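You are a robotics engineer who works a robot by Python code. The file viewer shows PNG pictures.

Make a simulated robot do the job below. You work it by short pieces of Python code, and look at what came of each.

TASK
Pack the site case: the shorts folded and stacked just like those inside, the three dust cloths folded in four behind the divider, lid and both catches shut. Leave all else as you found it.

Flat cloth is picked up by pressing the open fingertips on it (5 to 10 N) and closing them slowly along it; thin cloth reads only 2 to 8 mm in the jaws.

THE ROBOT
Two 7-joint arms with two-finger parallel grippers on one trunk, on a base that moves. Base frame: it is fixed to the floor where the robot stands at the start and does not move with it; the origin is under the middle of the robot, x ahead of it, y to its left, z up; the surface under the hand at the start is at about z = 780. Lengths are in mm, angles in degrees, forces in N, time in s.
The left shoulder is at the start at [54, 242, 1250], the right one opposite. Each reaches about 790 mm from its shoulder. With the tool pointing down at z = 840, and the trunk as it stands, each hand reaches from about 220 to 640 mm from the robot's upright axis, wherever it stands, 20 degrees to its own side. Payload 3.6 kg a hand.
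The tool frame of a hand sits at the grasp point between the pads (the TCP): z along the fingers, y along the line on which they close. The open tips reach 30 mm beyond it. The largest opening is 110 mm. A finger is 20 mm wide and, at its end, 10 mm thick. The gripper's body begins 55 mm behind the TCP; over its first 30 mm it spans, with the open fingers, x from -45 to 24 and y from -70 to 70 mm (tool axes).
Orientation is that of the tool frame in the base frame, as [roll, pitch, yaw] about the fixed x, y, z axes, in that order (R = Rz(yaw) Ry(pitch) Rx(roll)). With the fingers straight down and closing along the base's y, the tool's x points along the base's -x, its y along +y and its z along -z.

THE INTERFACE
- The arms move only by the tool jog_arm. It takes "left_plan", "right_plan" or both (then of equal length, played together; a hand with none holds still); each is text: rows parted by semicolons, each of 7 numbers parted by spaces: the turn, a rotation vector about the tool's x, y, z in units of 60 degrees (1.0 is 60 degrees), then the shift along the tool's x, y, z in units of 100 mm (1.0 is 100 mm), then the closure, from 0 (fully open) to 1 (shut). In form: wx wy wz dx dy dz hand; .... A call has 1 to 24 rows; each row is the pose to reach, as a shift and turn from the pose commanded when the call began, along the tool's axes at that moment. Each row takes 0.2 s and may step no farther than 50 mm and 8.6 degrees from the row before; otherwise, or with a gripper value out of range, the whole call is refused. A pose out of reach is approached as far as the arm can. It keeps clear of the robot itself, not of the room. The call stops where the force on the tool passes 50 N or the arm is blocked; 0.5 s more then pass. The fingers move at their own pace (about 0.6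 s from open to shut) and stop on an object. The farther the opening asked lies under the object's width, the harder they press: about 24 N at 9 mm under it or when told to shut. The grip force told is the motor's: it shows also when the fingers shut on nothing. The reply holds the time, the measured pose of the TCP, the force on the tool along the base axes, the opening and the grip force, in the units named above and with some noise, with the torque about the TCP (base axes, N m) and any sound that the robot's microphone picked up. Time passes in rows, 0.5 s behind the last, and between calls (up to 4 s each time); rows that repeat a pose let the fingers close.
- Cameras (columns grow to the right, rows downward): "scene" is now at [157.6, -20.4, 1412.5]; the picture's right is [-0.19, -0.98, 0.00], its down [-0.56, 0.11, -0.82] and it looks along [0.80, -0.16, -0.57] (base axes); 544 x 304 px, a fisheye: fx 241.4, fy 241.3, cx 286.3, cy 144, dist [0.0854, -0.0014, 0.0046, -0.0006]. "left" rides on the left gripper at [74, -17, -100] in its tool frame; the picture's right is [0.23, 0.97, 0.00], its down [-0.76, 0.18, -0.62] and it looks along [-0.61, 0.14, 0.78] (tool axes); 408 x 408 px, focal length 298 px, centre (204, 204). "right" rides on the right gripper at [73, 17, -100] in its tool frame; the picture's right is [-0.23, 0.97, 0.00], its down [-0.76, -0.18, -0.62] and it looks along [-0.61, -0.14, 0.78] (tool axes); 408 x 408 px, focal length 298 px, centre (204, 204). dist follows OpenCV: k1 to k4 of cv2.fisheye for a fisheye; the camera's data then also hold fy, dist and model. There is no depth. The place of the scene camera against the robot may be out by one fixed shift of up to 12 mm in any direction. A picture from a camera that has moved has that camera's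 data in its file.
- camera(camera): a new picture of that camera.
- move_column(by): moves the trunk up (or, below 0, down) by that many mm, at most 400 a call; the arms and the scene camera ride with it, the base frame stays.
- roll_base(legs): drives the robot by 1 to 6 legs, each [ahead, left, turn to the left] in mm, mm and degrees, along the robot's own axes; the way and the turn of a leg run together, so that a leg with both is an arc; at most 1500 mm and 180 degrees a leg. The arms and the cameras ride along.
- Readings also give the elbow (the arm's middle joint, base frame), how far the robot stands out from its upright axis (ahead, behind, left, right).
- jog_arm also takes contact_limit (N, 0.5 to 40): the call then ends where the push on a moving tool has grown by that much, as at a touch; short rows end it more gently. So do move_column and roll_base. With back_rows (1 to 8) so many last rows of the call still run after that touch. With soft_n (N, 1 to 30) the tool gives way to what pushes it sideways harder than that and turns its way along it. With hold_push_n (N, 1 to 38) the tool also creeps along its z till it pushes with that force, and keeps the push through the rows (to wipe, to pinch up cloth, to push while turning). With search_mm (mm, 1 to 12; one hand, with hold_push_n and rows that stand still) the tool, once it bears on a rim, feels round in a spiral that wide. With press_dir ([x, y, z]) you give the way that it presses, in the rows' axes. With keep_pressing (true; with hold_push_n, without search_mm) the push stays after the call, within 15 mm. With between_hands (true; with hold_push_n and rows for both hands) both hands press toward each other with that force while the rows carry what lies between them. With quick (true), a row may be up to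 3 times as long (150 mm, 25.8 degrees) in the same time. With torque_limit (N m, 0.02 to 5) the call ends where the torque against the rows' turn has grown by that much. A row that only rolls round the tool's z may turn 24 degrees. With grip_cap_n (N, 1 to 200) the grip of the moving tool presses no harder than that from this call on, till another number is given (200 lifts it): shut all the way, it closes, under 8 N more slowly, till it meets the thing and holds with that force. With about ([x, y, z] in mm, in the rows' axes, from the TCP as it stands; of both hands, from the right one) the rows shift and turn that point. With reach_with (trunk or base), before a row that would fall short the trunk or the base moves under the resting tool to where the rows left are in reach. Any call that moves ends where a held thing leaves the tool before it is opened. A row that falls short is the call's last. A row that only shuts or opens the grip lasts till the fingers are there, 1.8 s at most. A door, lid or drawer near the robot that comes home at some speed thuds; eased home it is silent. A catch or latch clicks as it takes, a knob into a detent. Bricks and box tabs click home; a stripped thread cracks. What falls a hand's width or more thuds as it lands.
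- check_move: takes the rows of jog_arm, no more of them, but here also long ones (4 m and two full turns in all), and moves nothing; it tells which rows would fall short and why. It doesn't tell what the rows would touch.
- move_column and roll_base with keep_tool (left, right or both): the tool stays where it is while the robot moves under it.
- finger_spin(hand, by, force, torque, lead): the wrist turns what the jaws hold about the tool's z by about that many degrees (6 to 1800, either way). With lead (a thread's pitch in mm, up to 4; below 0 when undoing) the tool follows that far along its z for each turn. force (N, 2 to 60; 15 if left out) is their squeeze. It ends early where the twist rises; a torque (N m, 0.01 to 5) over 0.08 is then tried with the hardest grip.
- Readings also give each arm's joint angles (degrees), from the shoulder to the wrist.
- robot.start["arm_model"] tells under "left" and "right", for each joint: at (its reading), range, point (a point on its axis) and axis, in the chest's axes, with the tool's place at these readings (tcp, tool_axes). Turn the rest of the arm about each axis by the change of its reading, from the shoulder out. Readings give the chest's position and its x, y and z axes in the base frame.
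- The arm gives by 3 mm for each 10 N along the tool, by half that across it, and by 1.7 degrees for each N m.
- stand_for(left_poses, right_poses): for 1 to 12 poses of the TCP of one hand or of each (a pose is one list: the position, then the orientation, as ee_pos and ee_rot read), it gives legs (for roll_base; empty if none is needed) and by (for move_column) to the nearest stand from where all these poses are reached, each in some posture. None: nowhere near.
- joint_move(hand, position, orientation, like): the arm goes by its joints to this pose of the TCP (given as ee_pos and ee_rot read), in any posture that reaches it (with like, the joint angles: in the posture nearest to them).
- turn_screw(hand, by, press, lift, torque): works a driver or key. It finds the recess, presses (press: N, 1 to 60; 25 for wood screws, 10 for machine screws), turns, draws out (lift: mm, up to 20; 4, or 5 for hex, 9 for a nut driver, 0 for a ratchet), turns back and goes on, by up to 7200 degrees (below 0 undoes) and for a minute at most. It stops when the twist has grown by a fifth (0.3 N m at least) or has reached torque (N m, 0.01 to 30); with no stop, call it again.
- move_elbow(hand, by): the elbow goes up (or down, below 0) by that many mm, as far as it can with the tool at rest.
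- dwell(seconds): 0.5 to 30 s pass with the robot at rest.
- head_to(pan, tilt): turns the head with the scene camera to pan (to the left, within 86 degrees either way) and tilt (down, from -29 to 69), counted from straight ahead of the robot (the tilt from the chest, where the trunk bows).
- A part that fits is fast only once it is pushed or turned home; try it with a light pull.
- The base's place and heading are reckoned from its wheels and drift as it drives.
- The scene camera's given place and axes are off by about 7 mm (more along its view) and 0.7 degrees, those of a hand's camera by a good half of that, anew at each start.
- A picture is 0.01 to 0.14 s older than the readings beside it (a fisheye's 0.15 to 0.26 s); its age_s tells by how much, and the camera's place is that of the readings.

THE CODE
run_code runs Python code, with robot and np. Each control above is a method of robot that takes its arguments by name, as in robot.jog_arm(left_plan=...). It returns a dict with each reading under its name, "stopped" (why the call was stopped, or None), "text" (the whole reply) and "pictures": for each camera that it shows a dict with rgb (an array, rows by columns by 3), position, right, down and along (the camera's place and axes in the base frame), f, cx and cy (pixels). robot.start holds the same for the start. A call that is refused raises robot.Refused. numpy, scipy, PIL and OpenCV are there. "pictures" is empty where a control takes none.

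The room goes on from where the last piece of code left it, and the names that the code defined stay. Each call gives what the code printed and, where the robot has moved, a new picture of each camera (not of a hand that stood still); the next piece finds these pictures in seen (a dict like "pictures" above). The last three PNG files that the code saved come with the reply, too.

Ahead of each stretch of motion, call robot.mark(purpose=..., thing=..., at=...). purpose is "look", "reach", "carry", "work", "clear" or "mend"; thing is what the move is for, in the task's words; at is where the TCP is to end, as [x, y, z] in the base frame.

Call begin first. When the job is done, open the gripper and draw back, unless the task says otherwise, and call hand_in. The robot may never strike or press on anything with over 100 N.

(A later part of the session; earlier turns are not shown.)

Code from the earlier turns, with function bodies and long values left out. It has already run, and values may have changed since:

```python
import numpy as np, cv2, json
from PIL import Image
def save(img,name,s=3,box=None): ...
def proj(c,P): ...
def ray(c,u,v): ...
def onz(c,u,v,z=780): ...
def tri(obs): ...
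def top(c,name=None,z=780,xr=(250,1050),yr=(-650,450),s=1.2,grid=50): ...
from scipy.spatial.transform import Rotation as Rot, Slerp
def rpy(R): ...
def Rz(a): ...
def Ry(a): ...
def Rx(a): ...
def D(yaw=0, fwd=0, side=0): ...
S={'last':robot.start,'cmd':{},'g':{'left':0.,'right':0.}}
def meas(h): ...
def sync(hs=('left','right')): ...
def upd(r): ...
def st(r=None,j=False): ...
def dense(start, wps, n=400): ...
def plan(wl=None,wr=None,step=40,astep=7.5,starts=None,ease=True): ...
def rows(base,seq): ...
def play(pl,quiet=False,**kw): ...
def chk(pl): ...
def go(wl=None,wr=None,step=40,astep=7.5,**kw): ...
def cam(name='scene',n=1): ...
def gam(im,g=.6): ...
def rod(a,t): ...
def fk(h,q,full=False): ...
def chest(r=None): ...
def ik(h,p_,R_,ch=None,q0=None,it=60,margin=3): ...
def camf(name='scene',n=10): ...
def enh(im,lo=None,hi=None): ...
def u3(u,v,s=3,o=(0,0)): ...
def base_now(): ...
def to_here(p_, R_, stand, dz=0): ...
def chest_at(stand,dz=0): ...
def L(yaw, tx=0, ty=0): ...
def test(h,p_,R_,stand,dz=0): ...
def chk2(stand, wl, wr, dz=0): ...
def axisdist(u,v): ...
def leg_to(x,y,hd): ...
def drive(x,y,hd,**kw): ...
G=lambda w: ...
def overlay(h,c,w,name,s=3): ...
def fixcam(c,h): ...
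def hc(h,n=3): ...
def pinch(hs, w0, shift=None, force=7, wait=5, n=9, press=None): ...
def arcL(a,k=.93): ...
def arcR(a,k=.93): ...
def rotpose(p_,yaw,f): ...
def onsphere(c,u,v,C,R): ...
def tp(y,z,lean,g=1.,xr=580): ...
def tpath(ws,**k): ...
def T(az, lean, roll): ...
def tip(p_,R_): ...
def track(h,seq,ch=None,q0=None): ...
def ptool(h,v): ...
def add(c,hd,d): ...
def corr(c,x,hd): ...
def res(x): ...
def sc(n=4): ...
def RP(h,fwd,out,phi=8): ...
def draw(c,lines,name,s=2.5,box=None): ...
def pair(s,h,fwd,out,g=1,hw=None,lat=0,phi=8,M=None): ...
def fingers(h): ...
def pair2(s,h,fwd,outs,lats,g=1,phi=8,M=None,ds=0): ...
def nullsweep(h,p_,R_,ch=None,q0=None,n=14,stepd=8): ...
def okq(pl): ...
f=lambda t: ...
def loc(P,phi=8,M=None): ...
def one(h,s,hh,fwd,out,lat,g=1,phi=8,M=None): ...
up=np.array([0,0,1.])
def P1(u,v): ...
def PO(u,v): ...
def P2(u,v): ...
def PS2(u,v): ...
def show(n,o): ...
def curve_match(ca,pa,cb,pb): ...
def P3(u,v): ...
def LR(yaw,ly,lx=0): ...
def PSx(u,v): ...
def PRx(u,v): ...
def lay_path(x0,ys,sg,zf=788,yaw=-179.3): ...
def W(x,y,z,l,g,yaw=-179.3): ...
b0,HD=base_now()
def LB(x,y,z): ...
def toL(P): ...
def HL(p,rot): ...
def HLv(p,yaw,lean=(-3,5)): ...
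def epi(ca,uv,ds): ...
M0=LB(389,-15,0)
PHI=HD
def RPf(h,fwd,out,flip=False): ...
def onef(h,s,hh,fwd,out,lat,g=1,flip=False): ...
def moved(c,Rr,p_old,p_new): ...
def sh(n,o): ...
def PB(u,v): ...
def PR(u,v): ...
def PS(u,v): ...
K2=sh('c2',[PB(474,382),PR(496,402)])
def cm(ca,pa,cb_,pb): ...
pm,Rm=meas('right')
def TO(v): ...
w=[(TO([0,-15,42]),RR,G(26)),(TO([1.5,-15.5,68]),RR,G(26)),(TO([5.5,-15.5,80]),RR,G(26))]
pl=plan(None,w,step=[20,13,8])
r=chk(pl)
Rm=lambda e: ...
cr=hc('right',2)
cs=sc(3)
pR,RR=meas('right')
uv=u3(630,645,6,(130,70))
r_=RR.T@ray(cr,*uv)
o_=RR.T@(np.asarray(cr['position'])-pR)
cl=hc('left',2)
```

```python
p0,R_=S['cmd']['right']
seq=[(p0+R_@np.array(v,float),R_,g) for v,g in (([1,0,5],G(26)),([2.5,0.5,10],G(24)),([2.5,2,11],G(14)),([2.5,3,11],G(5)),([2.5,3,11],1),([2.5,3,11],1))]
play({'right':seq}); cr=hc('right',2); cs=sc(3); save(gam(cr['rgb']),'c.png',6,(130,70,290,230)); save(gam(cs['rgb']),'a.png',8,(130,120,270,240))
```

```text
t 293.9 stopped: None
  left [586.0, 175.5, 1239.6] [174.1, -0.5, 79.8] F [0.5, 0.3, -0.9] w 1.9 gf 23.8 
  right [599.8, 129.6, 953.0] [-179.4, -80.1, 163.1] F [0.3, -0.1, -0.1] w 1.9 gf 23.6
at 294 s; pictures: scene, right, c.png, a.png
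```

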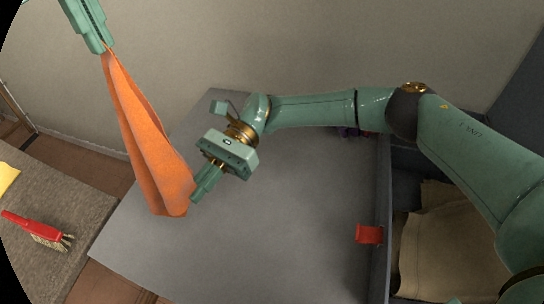

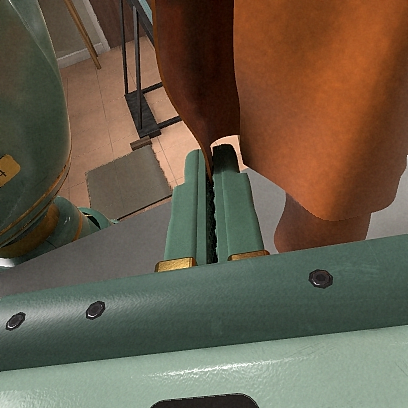

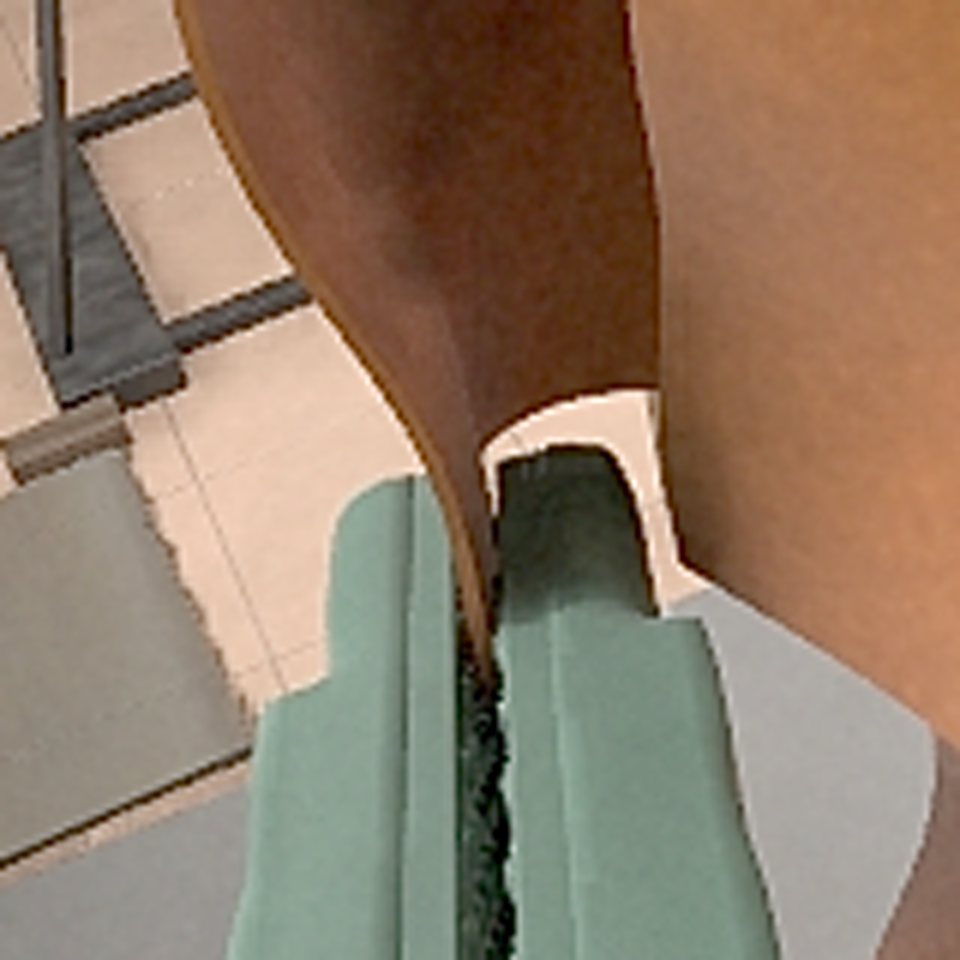

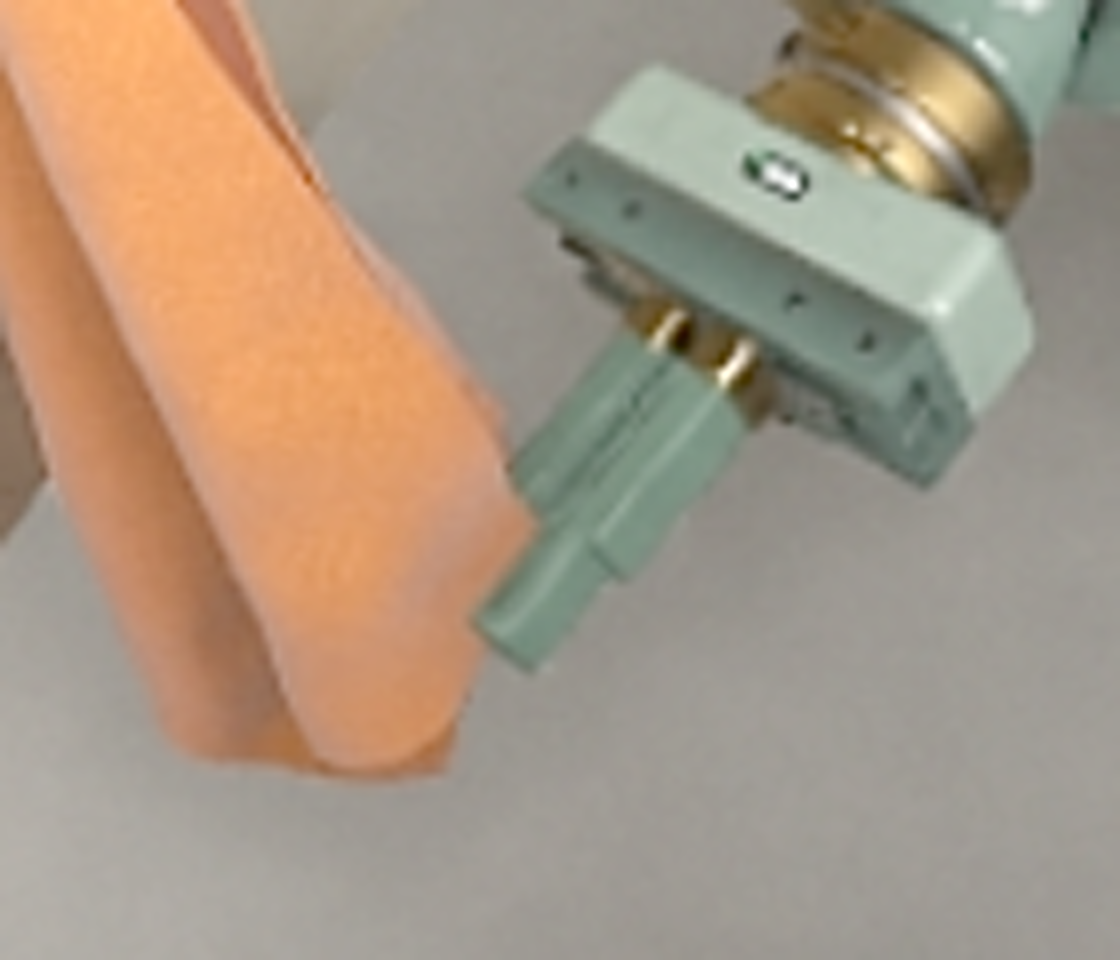

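```python
tl=ptool('left',[0,0,30]); tr=ptool('right',[0,0,30]); print(toL(tl),toL(tr),np.linalg.norm(tl-tr))
tls=[LB(455,80,1190),LB(420,100,1155),LB(389,111,1122)]
rel=[np.array(v,float) for v in ([5,-150,-178],[2,-220,-85],[0,-252,1.5])]
RRs=[T(HD+112,58,180),T(HD+99,38,180),RPf('right',0,22)]
R0_=S['cmd']['left'][1]; sl=Slerp([0,1],Rot.from_matrix([R0_,RPf('left',0,32,True)]))
RLs=[sl(t).as_matrix() for t in (.35,.7,1)]
wl=[(tip(a,R_),R_,1) for a,R_ in zip(tls,RLs)]; wr=[(tip(a+Rz(HD)@b,R_),R_,1) for a,b,R_ in zip(tls,rel,RRs)]
pl=plan(wl,wr,step=28,astep=6); r=chk(pl)
print([round(np.linalg.norm((a[0]+30*a[1][:,2])-(b[0]+30*b[1][:,2]))) for a,b in zip(pl['left'],pl['right'])])
for h in ('left','right'):
    q,w_,pts=track(h,pl[h]); print(q.round(),round(w_,1),pts[3].round())
if 'short' not in r['text']:
    robot.mark(purpose='work',thing='dust cloth (orange), spread it by two corners',at=wr[-1][0].round().tolist())
    play(pl); print(S['last']['left_elbow'],S['last']['right_elbow'])
```

```text
[ 469.9   64.5 1209.8] [433.1  45.8 947.8] 265.1510636300588
13 rows: every row is in reach
[259, 249, 243, 238, 235, 231, 229, 230, 234, 238, 243, 249, 252]
[  79.   36.  -32.  122. -125.  133.  125.] 0.2 [ 266.  367. 1095.]
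[ 145.   52. -112.  120.  -73.   84.  -53.] 0.0 [ 729. -389. 1310.]
t 297.0 stopped: None
  left [486.5, 174.0, 1147.1] [-179.9, 32.1, 128.0] F [1.1, 0.2, -0.8] w 1.9 gf 24.0 
  right [657.8, -46.0, 1150.1] [180.0, -22.0, 127.6] F [-0.1, 0.4, -0.1] w 1.9 gf 24.3 
[267.1, 365.0, 1093.0] [726.1, -391.1, 1315.0]
at 297 s; pictures: scene, right, left
```

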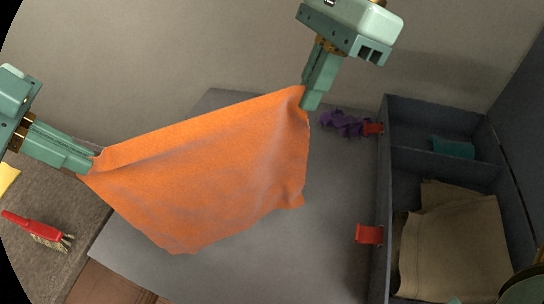

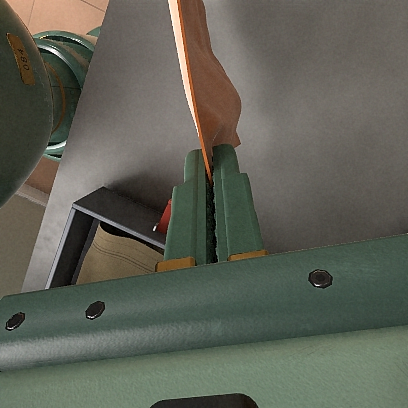

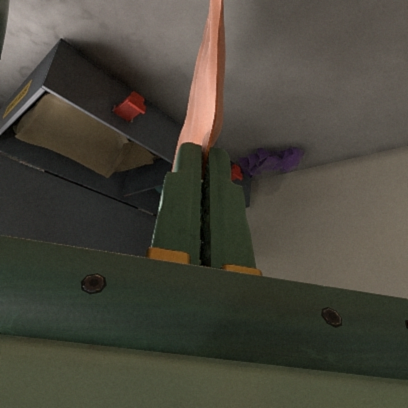

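```python
cs=sc(3); cl=hc('left',2); cr=hc('right',2); save(cs['rgb'],'a.png',2.5); save(cl['rgb'],'b.png',2); save(cr['rgb'],'c.png',2)
```

```text
at 299 s; pictures: a.png, b.png, c.png
```

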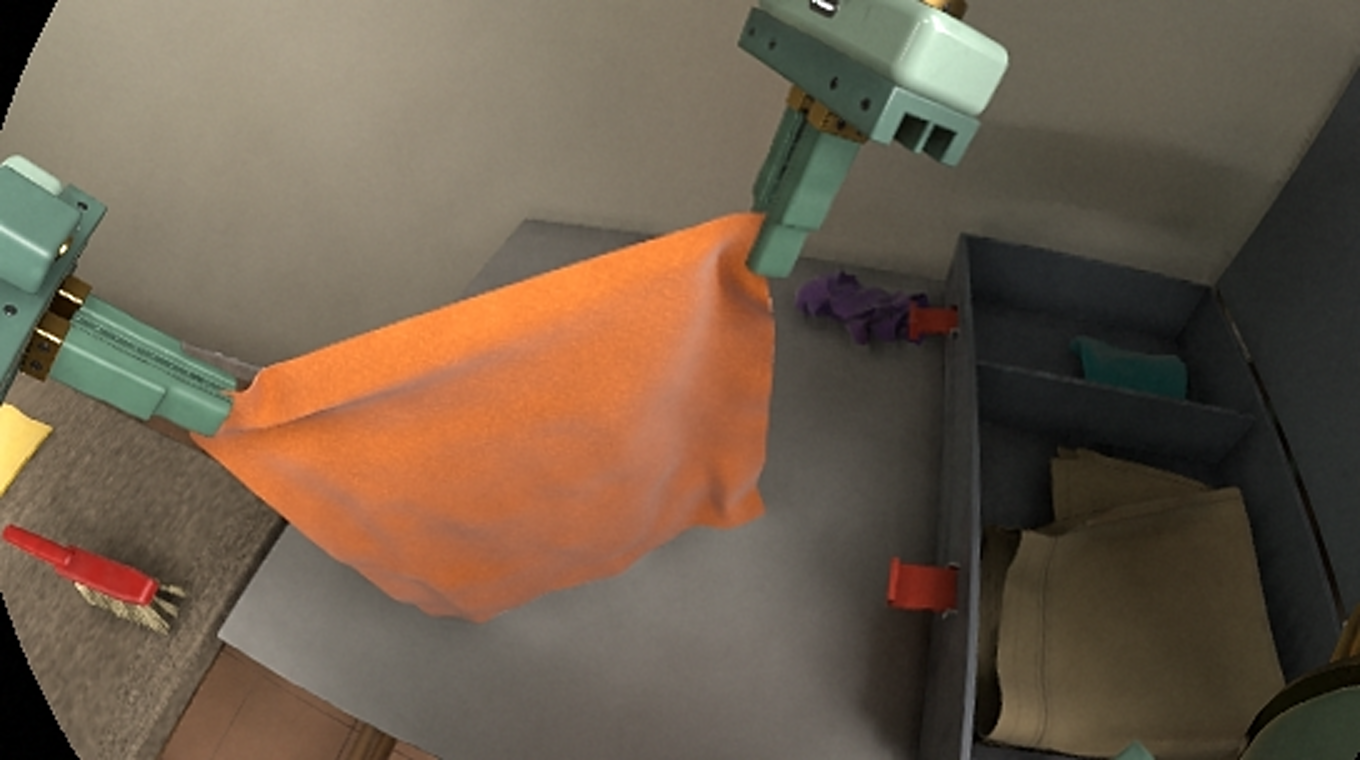

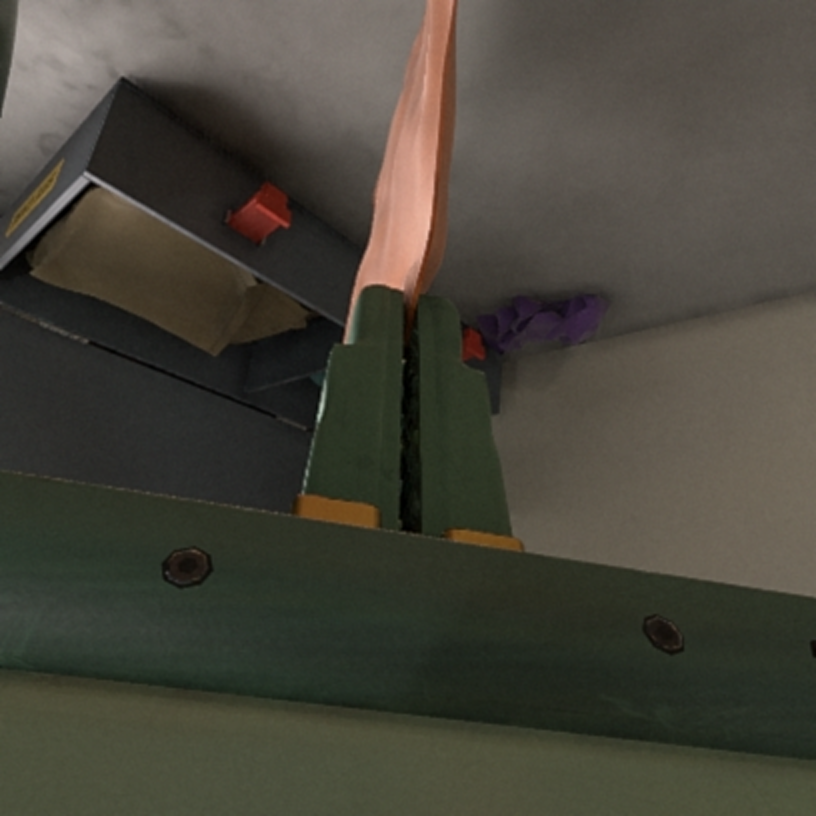

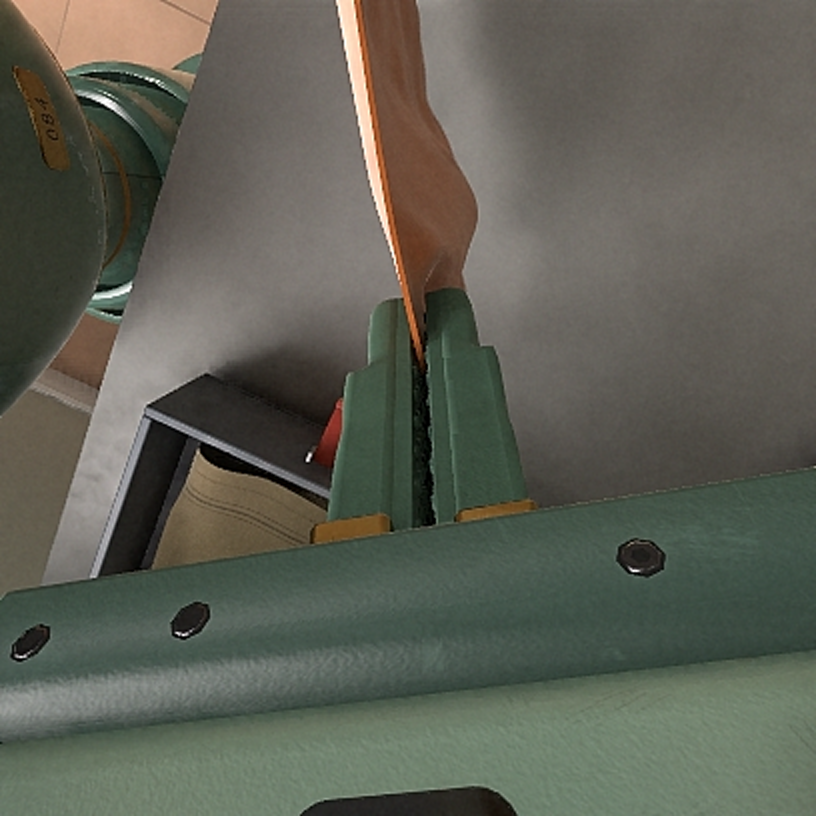

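```python
def duo(s,h,fwd,outs,lats,dl=(10,-7),u=(0,1),g=1,flips=(True,False)):
    # dl: extra free length of each hand, laid along u=(ds,dh)
    return (onef('left',s+dl[0]*u[0],h+dl[0]*u[1],fwd,outs[0],lats[0],g,flips[0]),onef('right',s+dl[1]*u[0],h+dl[1]*u[1],fwd,outs[1],lats[1],g,flips[1]))
LA=(127,-127)
ws=[duo(18,302,2,(36,19),LA),duo(110,262,6,(38,17),LA),duo(200,195,12,(40,16),LA),duo(268,130,18,(40,16),LA,u=(.3,.95))]
pl=plan([w[0] for w in ws],[w[1] for w in ws],step=24); r=chk(pl)
for h in ('left','right'):
    q,w_,pts=track(h,pl[h]); print(q.round(),round(w_,1),pts[3].round())
if 'short' not in r['text']:
    robot.mark(purpose='work',thing='dust cloth (orange), lay its lower half on the table',at=ws[-1][0][0].round().tolist())
    play(pl)
```

```text
16 rows: every row is in reach
[  66.   21.  -36.   65. -133.   91.   79.] 0.2 [ 317.  312. 1018.]
[ 110.   27. -120.   73.  -85.   52.  -67.] 0.3 [ 765. -223. 1202.]
t 304.0 stopped: None
  left [692.7, 339.7, 940.8] [157.1, 37.7, 113.6] F [1.7, 0.4, -1.4] w 1.9 gf 24.0 
  right [859.1, 113.0, 931.5] [161.2, -15.2, 132.8] F [0.1, -0.1, 0.1] w 1.9 gf 24.6
at 304 s; pictures: scene, right, left
```

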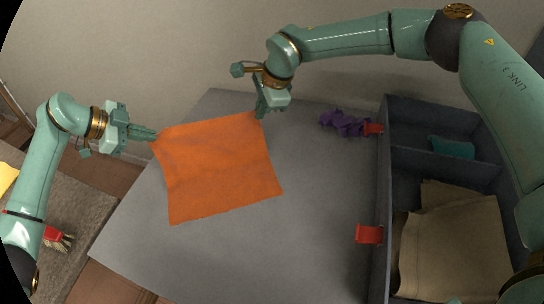

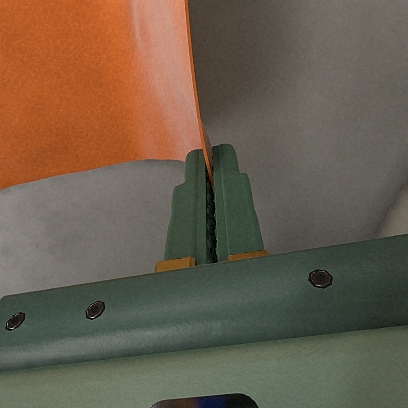

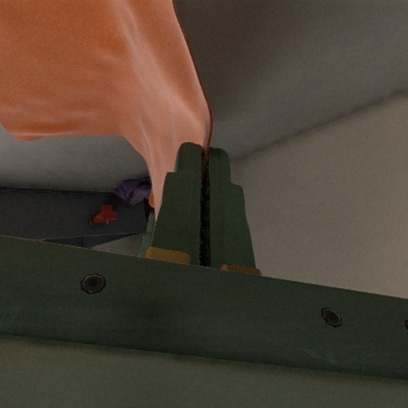

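```python
def topl(c,z,sr,lr,s=2,grid=25):
    # top view in the fold's frame (s ahead, lat to the left)
    d=dict(c); Rr=Rz(-PHI); d['position']=Rr@(np.asarray(c['position'])-M0)
    for k in ('right','down','along'): d[k]=Rr@np.asarray(c[k])
    return top(d,None,z,sr,lr,s,grid)
cs=sc(5); cl=hc('left',2); cr=hc('right',2); save(cs['rgb'],'a.png',2.5); Image.fromarray(topl(cs,782,(0,300),(-220,220))).save('b.png')
```

```text
at 304 s; pictures: a.png, b.png
```

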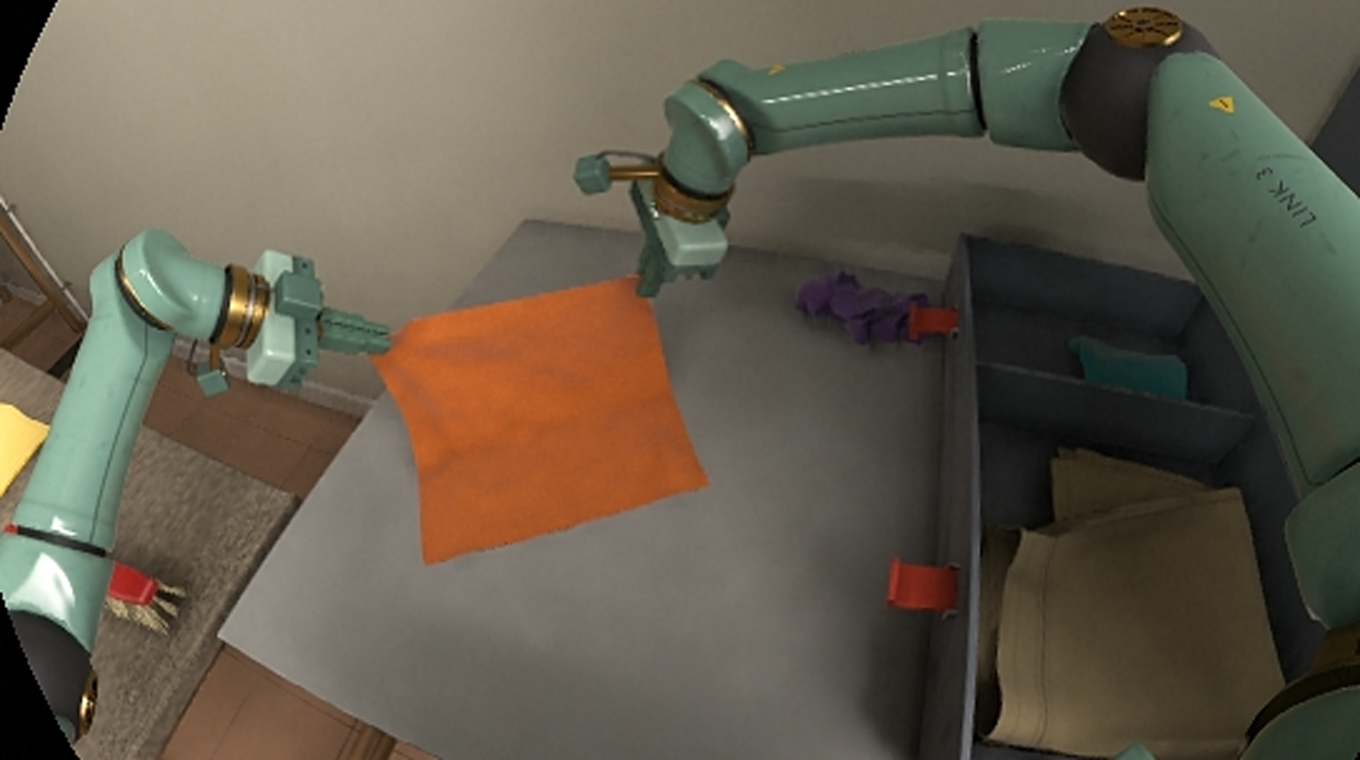

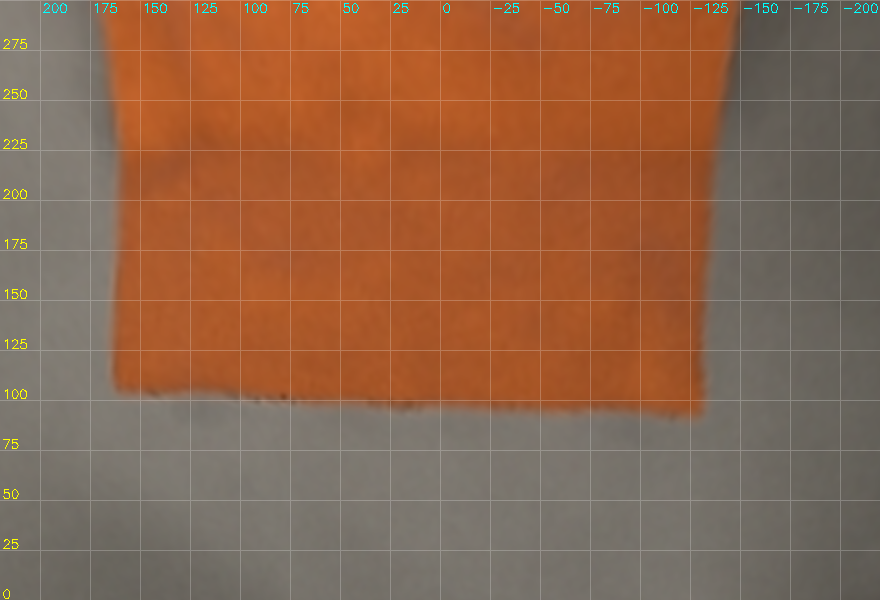

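```python
def lf(P): return (Rz(-PHI)@(np.array(P)-M0-[0,0,780])).round(1)
draw(cs,[(fingers('left'),(0,0,255)),(fingers('right'),(0,0,255))],'a.png',7,(135,90,300,235))
print(lf(ptool('left',[0,0,30])),lf(ptool('right',[0,0,30])))
print('right edge by right cam',[lf(onz(cr,u,v,782)) for u,v in ((0,189),(40,178),(80,170))])
print('left cam', [lf(onz(cl,u,v,782)) for u,v in ((12,136),(40,138),(100,135))])
save(gam(cl['rgb']),'b.png',2.2); save(gam(cr['rgb']),'c.png',2.2)
```

```text
[270.8 126.7 138.9] [ 265.2 -126.9  124.1]
right edge by right cam [array([ 117.4, -130.2,    2. ]), array([ 148.8, -130. ,    2. ]), array([ 180.6, -132.3,    2. ])]
left cam [array([  93.7, -118.9,    2. ]), array([ 122.2, -131. ,    2. ]), array([ 196.8, -135.9,    2. ])]
at 304 s; pictures: a.png, b.png, c.png
```

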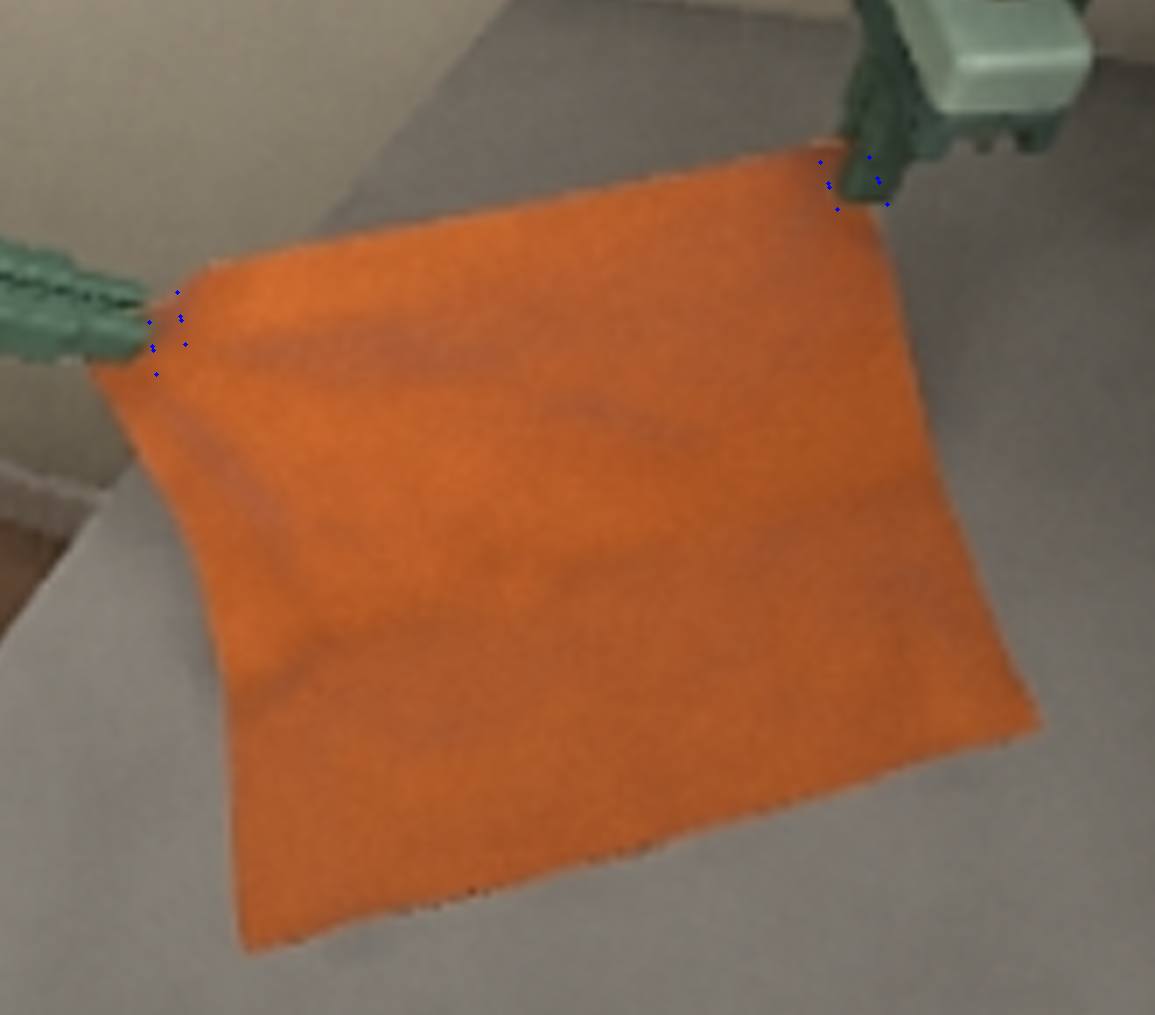

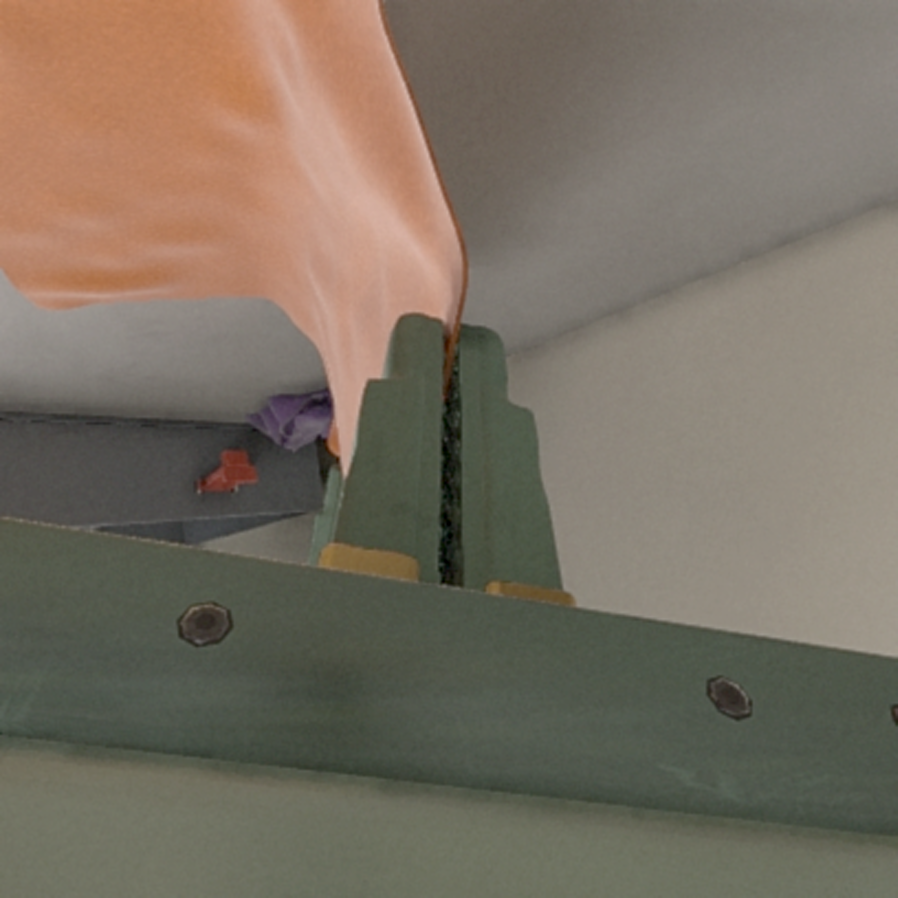

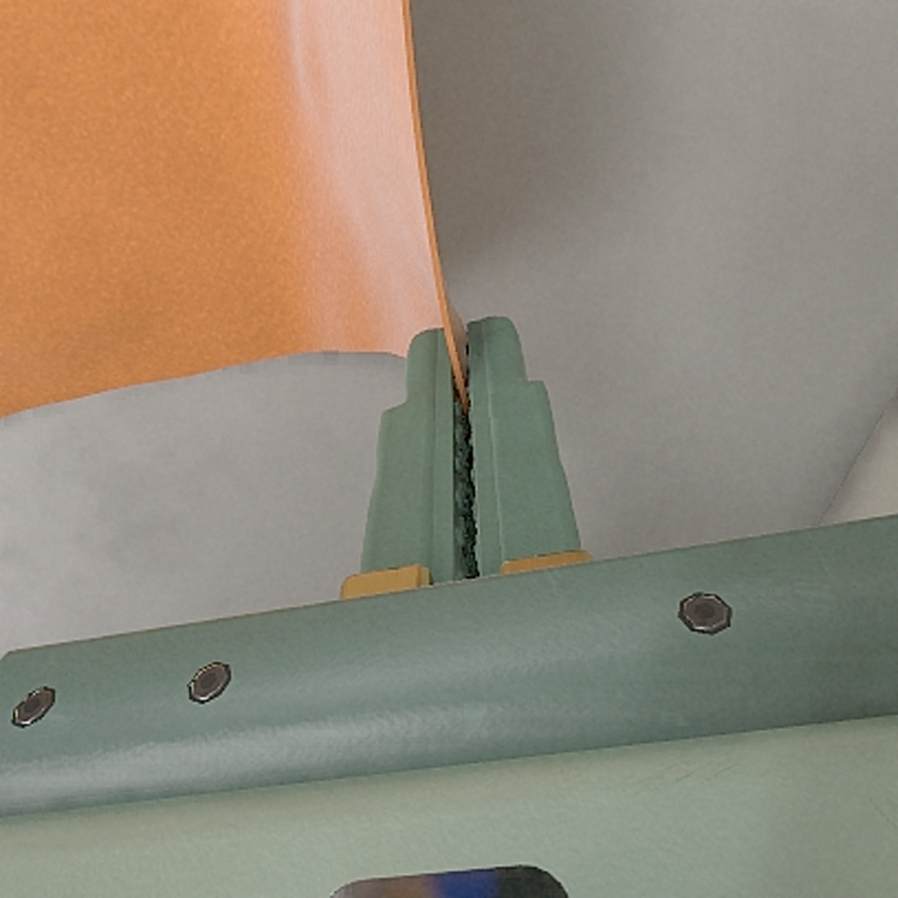

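```python
mid=M0+Rz(PHI)@np.array([97.5,15.5,0]); PHI=PHI-2.5; M0=mid-Rz(PHI)@np.array([70.,0,0])
print(lf(ptool('left',[0,0,30])),lf(ptool('right',[0,0,30])))
LA=(121.5,-133); dl=(7,-7)
for orr,fw in ((20,36),(24,36),(27,35),(30,35)):
    o=lambda t:16+(orr-16)*t
    ws=[duo(200,104,25,(40,o(.3)),LA,dl,(0,1)),duo(160,84,30,(40,o(.6)),LA,dl,(-.5,.85)),duo(125,54,fw-2,(40,o(.85)),LA,dl,(-.85,.5)),duo(102,30,fw,(40,orr),LA,dl,(-1,0))]
    ws2=ws+[duo(85,16,fw,(40,orr),LA,dl,(-1,0))]
    o_,t_=okq(plan([w[0] for w in ws2],[w[1] for w in ws2],step=20)); print(orr,fw,t_[:100])
    if o_: break
pl=plan([w[0] for w in ws],[w[1] for w in ws],step=20)
for h in ('left','right'):
    q,w_,pts=track(h,pl[h]); print(q.round(),round(w_,1),pts[3].round())
cp=ws2[-1][0][0]+ws2[-1][0][1]@np.array([74,-17,-100]); print('left camera at end',cp.round())
```

```text
[238.3 118.7 138.9] [ 243.7 -134.9  124.1]
20 36 right hand would fall short: row 10, 11, 12 (row 10: joint 5 at its end (1 is at the shoulder); shor
24 36 right hand would fall short: row 11, 12 (row 11: joint 5 at its end (1 is at the shoulder); short by
27 35 every row is in reach
[  25.   33.  -27.  105. -137.   66.   83.] 0.3 [148. 260. 911.]
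[  88.   50. -114.  113. -163.   37.   -6.] 0.2 [ 770. -347. 1109.]
left camera at end [461. 328. 829.]
at 304 s; pictures: scene
```

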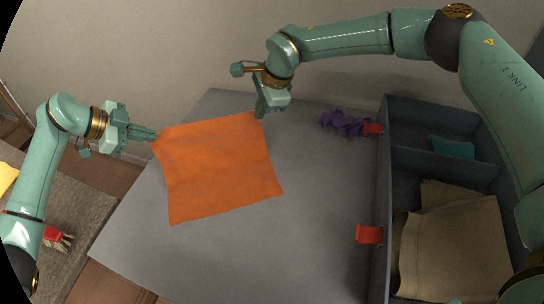

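```python
orr,fw=27,35; o=lambda t:16+(orr-16)*t
ws=[duo(200,104,25,(40,o(.3)),LA,dl,(0,1)),duo(160,84,30,(39,o(.6)),LA,dl,(-.5,.85)),duo(125,54,fw-2,(38,o(.85)),LA,dl,(-.85,.5)),duo(102,30,fw,(38,orr),LA,dl,(-1,0))]
pl=plan([w[0] for w in ws],[w[1] for w in ws],step=20); r=chk(pl)
if 'short' not in r['text']:
    robot.mark(purpose='work',thing='dust cloth (orange), first fold',at=ws[-1][0][0].round().tolist())
    play(pl)
    cs=sc(5); cl=hc('left',2); cr=hc('right',2); Image.fromarray(topl(cs,785,(20,260),(-200,200),2.4)).save('a.png'); save(gam(cl['rgb']),'b.png',2); save(gam(cr['rgb']),'c.png',2)
```

```text
11 rows: every row is in reach
t 307.1 stopped: None
  left [570.2, 255.4, 829.6] [138.2, 30.5, 101.0] F [2.6, -0.3, -1.2] w 1.9 gf 23.8 
  right [745.0, 29.1, 832.6] [141.7, -22.0, 141.8] F [-0.5, 0.7, -0.1] w 1.9 gf 24.3
at 307 s; pictures: scene, right, left, a.png, b.png, c.png
```

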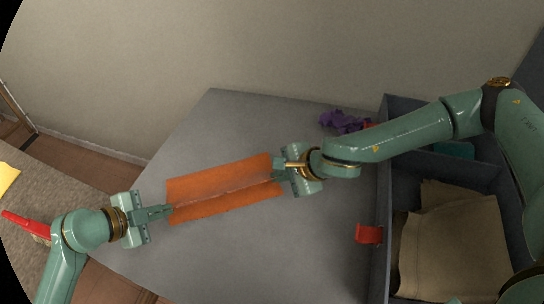

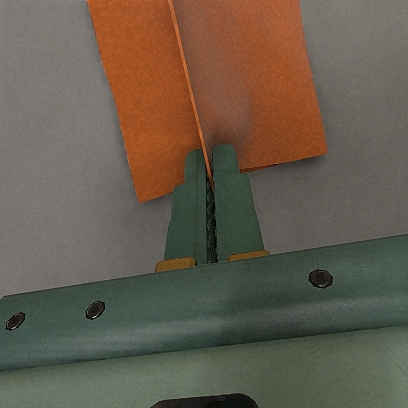

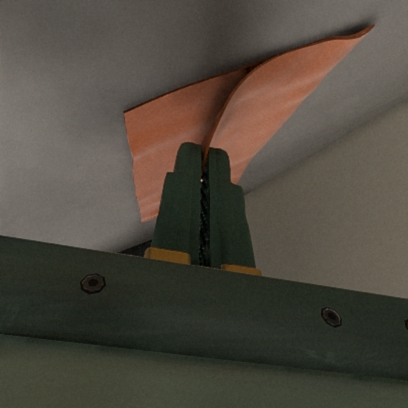

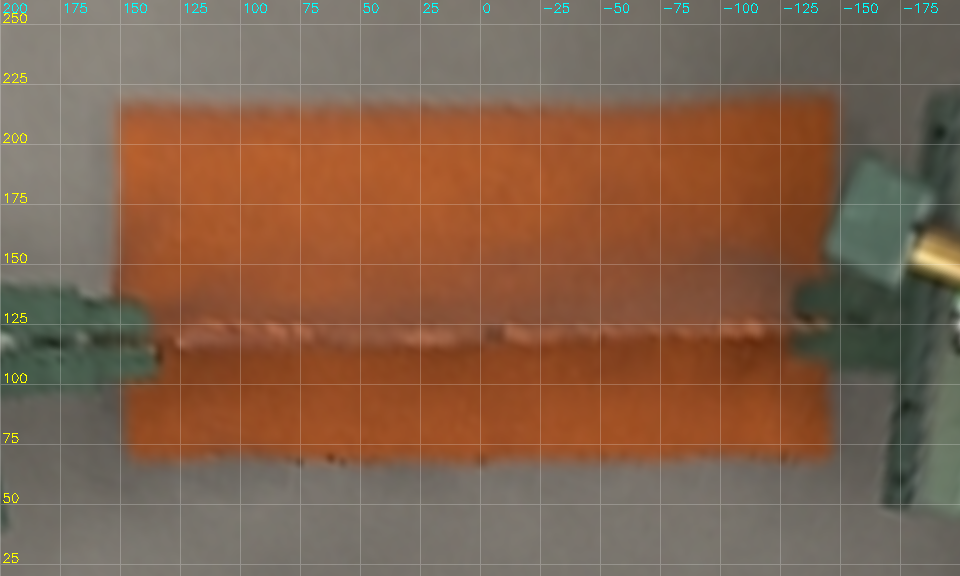

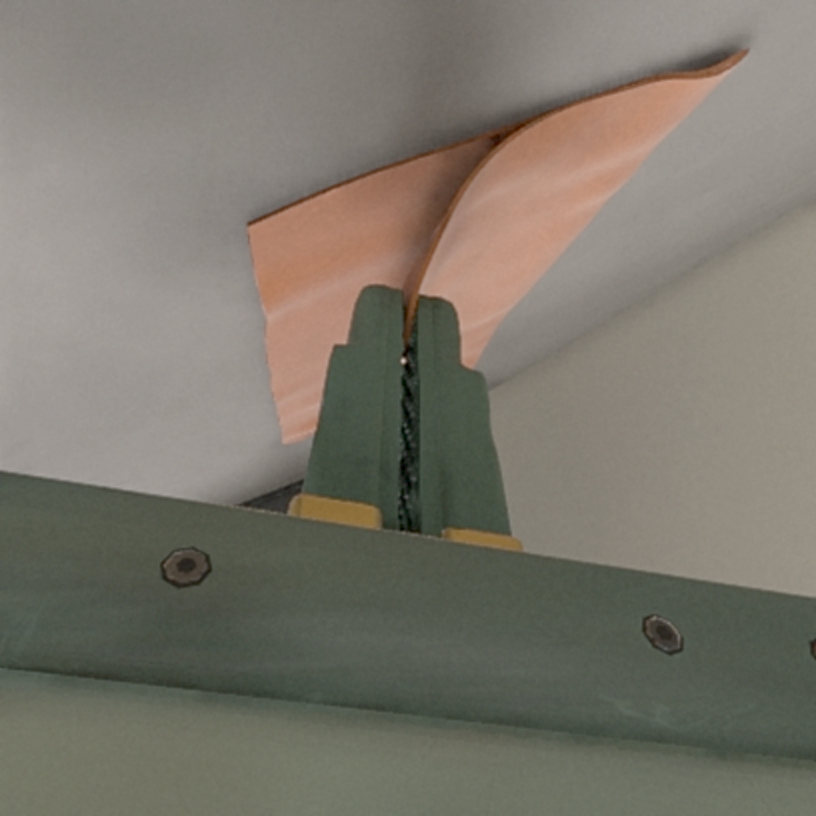

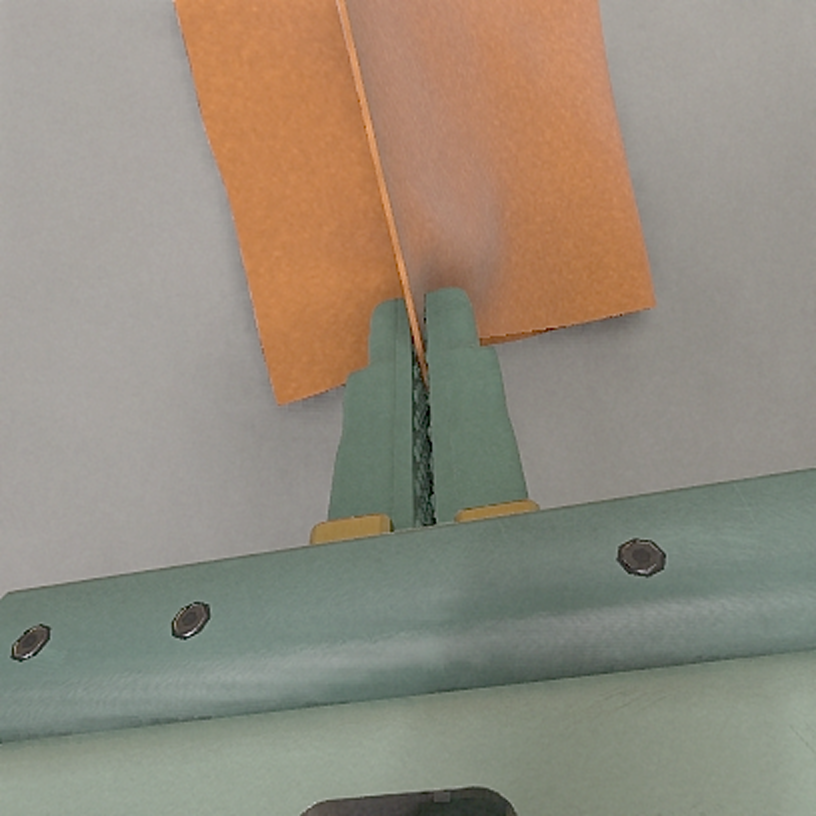

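```python
print('right free',lf(onz(cr,*u3(280,405,2),783)),'fold',lf(onz(cr,*u3(655,307,2),790)),'left free',lf(onz(cl,*u3(247,224,2),783)))
ws=[duo(92,21,fw,(38,orr),LA,dl,(-1,0)),duo(84,16,fw,(38,orr),LA,dl,(-1,0))]
pl=plan([w[0] for w in ws],[w[1] for w in ws],step=9); r=chk(pl)
if 'short' not in r['text']:
    robot.mark(purpose='work',thing='dust cloth (orange), first fold',at=ws[-1][0][0].round().tolist())
    play(pl)
    cs=sc(5); cl=hc('left',2); cr=hc('right',2); Image.fromarray(topl(cs,785,(20,260),(-200,200),2.4)).save('a.png'); save(gam(cl['rgb']),'b.png',2); save(gam(cr['rgb']),'c.png',2)
```

```text
right free [  76.2 -145.2    3. ] fold [ 217.6 -145.7   10. ] left free [ 68.7 143.8   3. ]
4 rows: every row is in reach
t 308.4 stopped: None
  left [555.6, 245.1, 815.2] [138.3, 30.6, 101.1] F [2.9, -0.5, -1.1] w 1.9 gf 23.9 
  right [730.7, 18.6, 818.4] [141.7, -22.0, 141.8] F [-0.7, 0.8, -0.1] w 1.9 gf 24.3
at 308 s; pictures: scene, right, left, a.png, b.png, c.png
```

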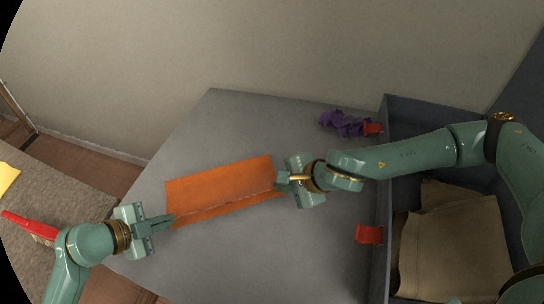

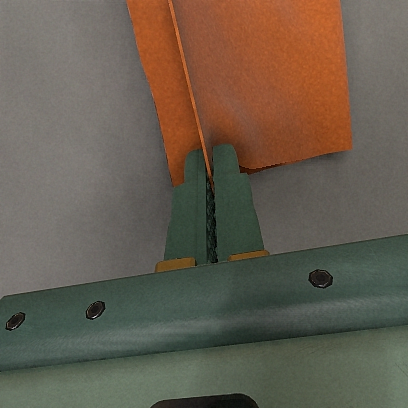

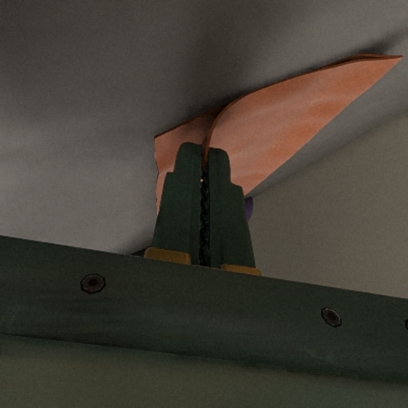

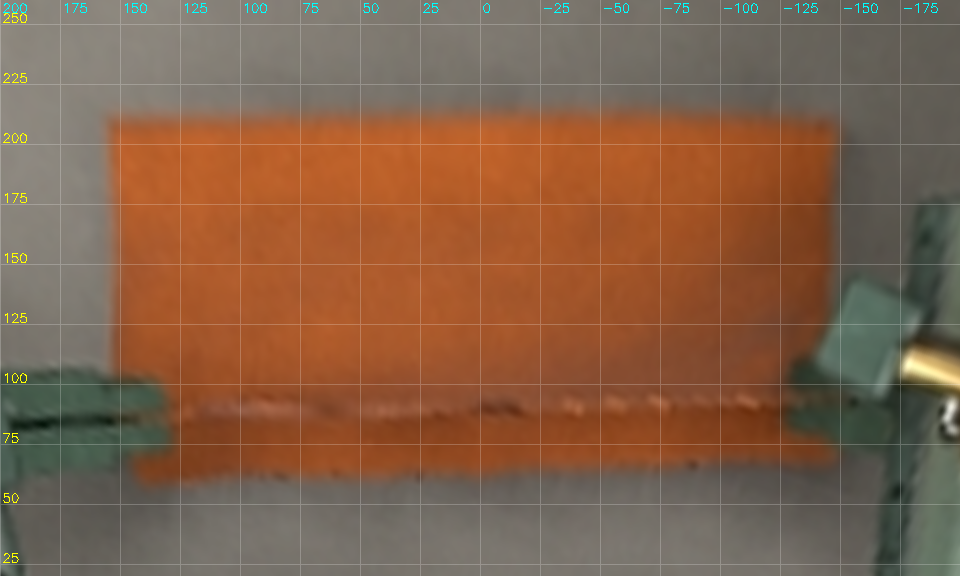

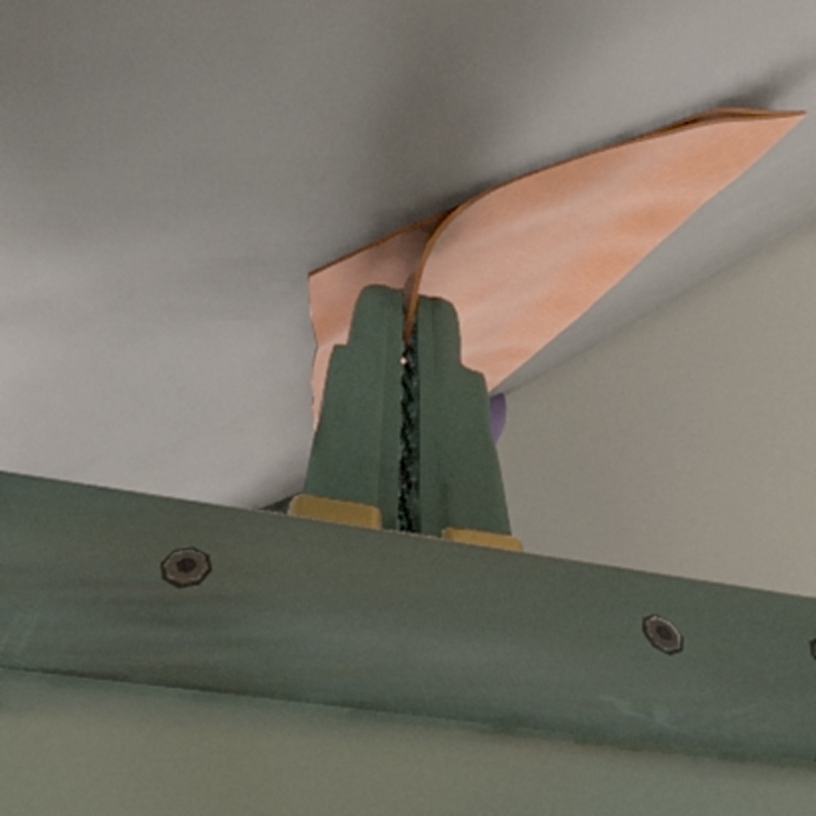

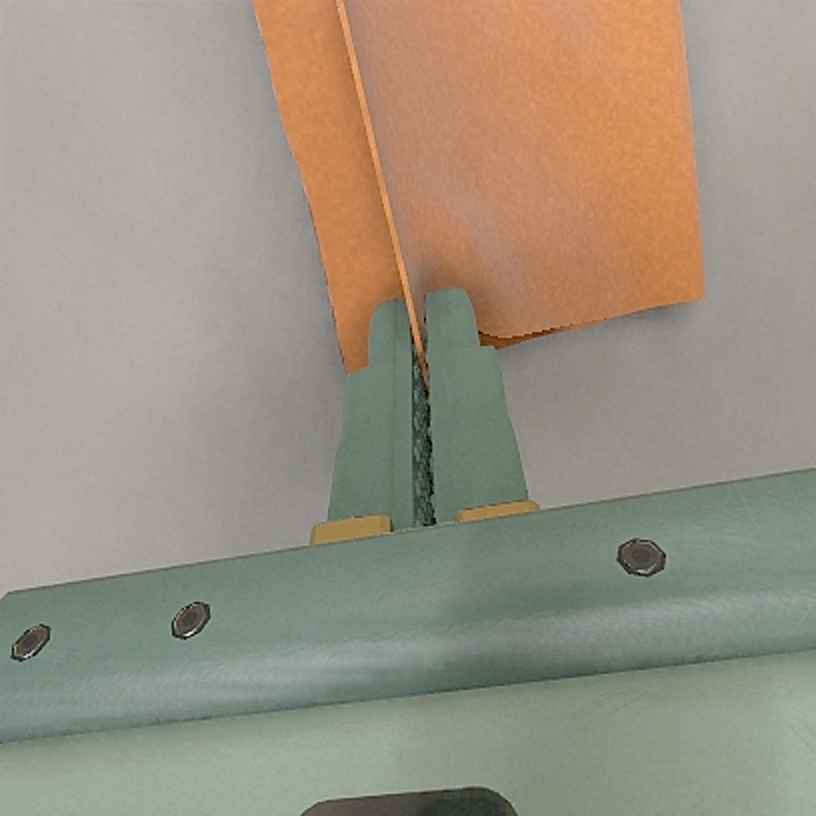

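```python
pL,RL=S['cmd']['left']; pR,RR=S['cmd']['right']; e1=Rz(PHI)@np.array([1.,0,0]); e2=Rz(PHI)@np.array([0,1.,0])
cen=M0+Rz(PHI)@np.array([137,2,780.])
def LL(yaw,tx=0,ty=0): return Rz(HD)@L(yaw,tx,ty)
wl=[(pL+2*up,RL,G(14)),(pL+3*up-6*RL[:,2],RL,G(16)),(pL-34*RL[:,2]-3*e1,RL,G(18)),(LB(430,200,915),LL(235,-18,26),G(30)),(LB(430,240,1000),LL(170,-8,22),G(40))]
wr=[(pR+2*up,RR,G(14)),(pR+3*up-6*RR[:,2],RPf('right',34.5,28),G(16)),(pR-36*RR[:,2]-3*e1-4*e2,RPf('right',31,32),G(18)),(LB(470,-160,915),LL(-122,-16,-18),G(45)),(cen+[0,0,150]-20*e2,L(PHI-172),G(80))]
pl=plan(wl,wr,step=[2,4,14,30,36]); r=chk(pl)
if 'short' not in r['text']:
    robot.mark(purpose='clear',thing='dust cloth (orange), let go of the first fold',at=wr[-1][0].round().tolist())
    play(pl)
    cs=sc(5); cr=hc('right',2); save(cs['rgb'],'a.png',2.5); Image.fromarray(np.vstack([topl(c,785,(20,260),(-200,200),2.2) for c in (cs,cr)])).save('b.png')
```

```text
21 rows: every row is in reach
t 313.9 stopped: None
  left [449.7, 289.6, 999.6] [159.3, -11.3, 29.9] F [0.9, 0.3, -0.8] w 40.1 gf 0.1 
  right [706.0, 159.4, 929.9] [179.9, 0.2, 43.3] F [-0.4, -0.7, 0.3] w 80.6 gf 0.0
at 314 s; pictures: scene, right, left, a.png, b.png
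```

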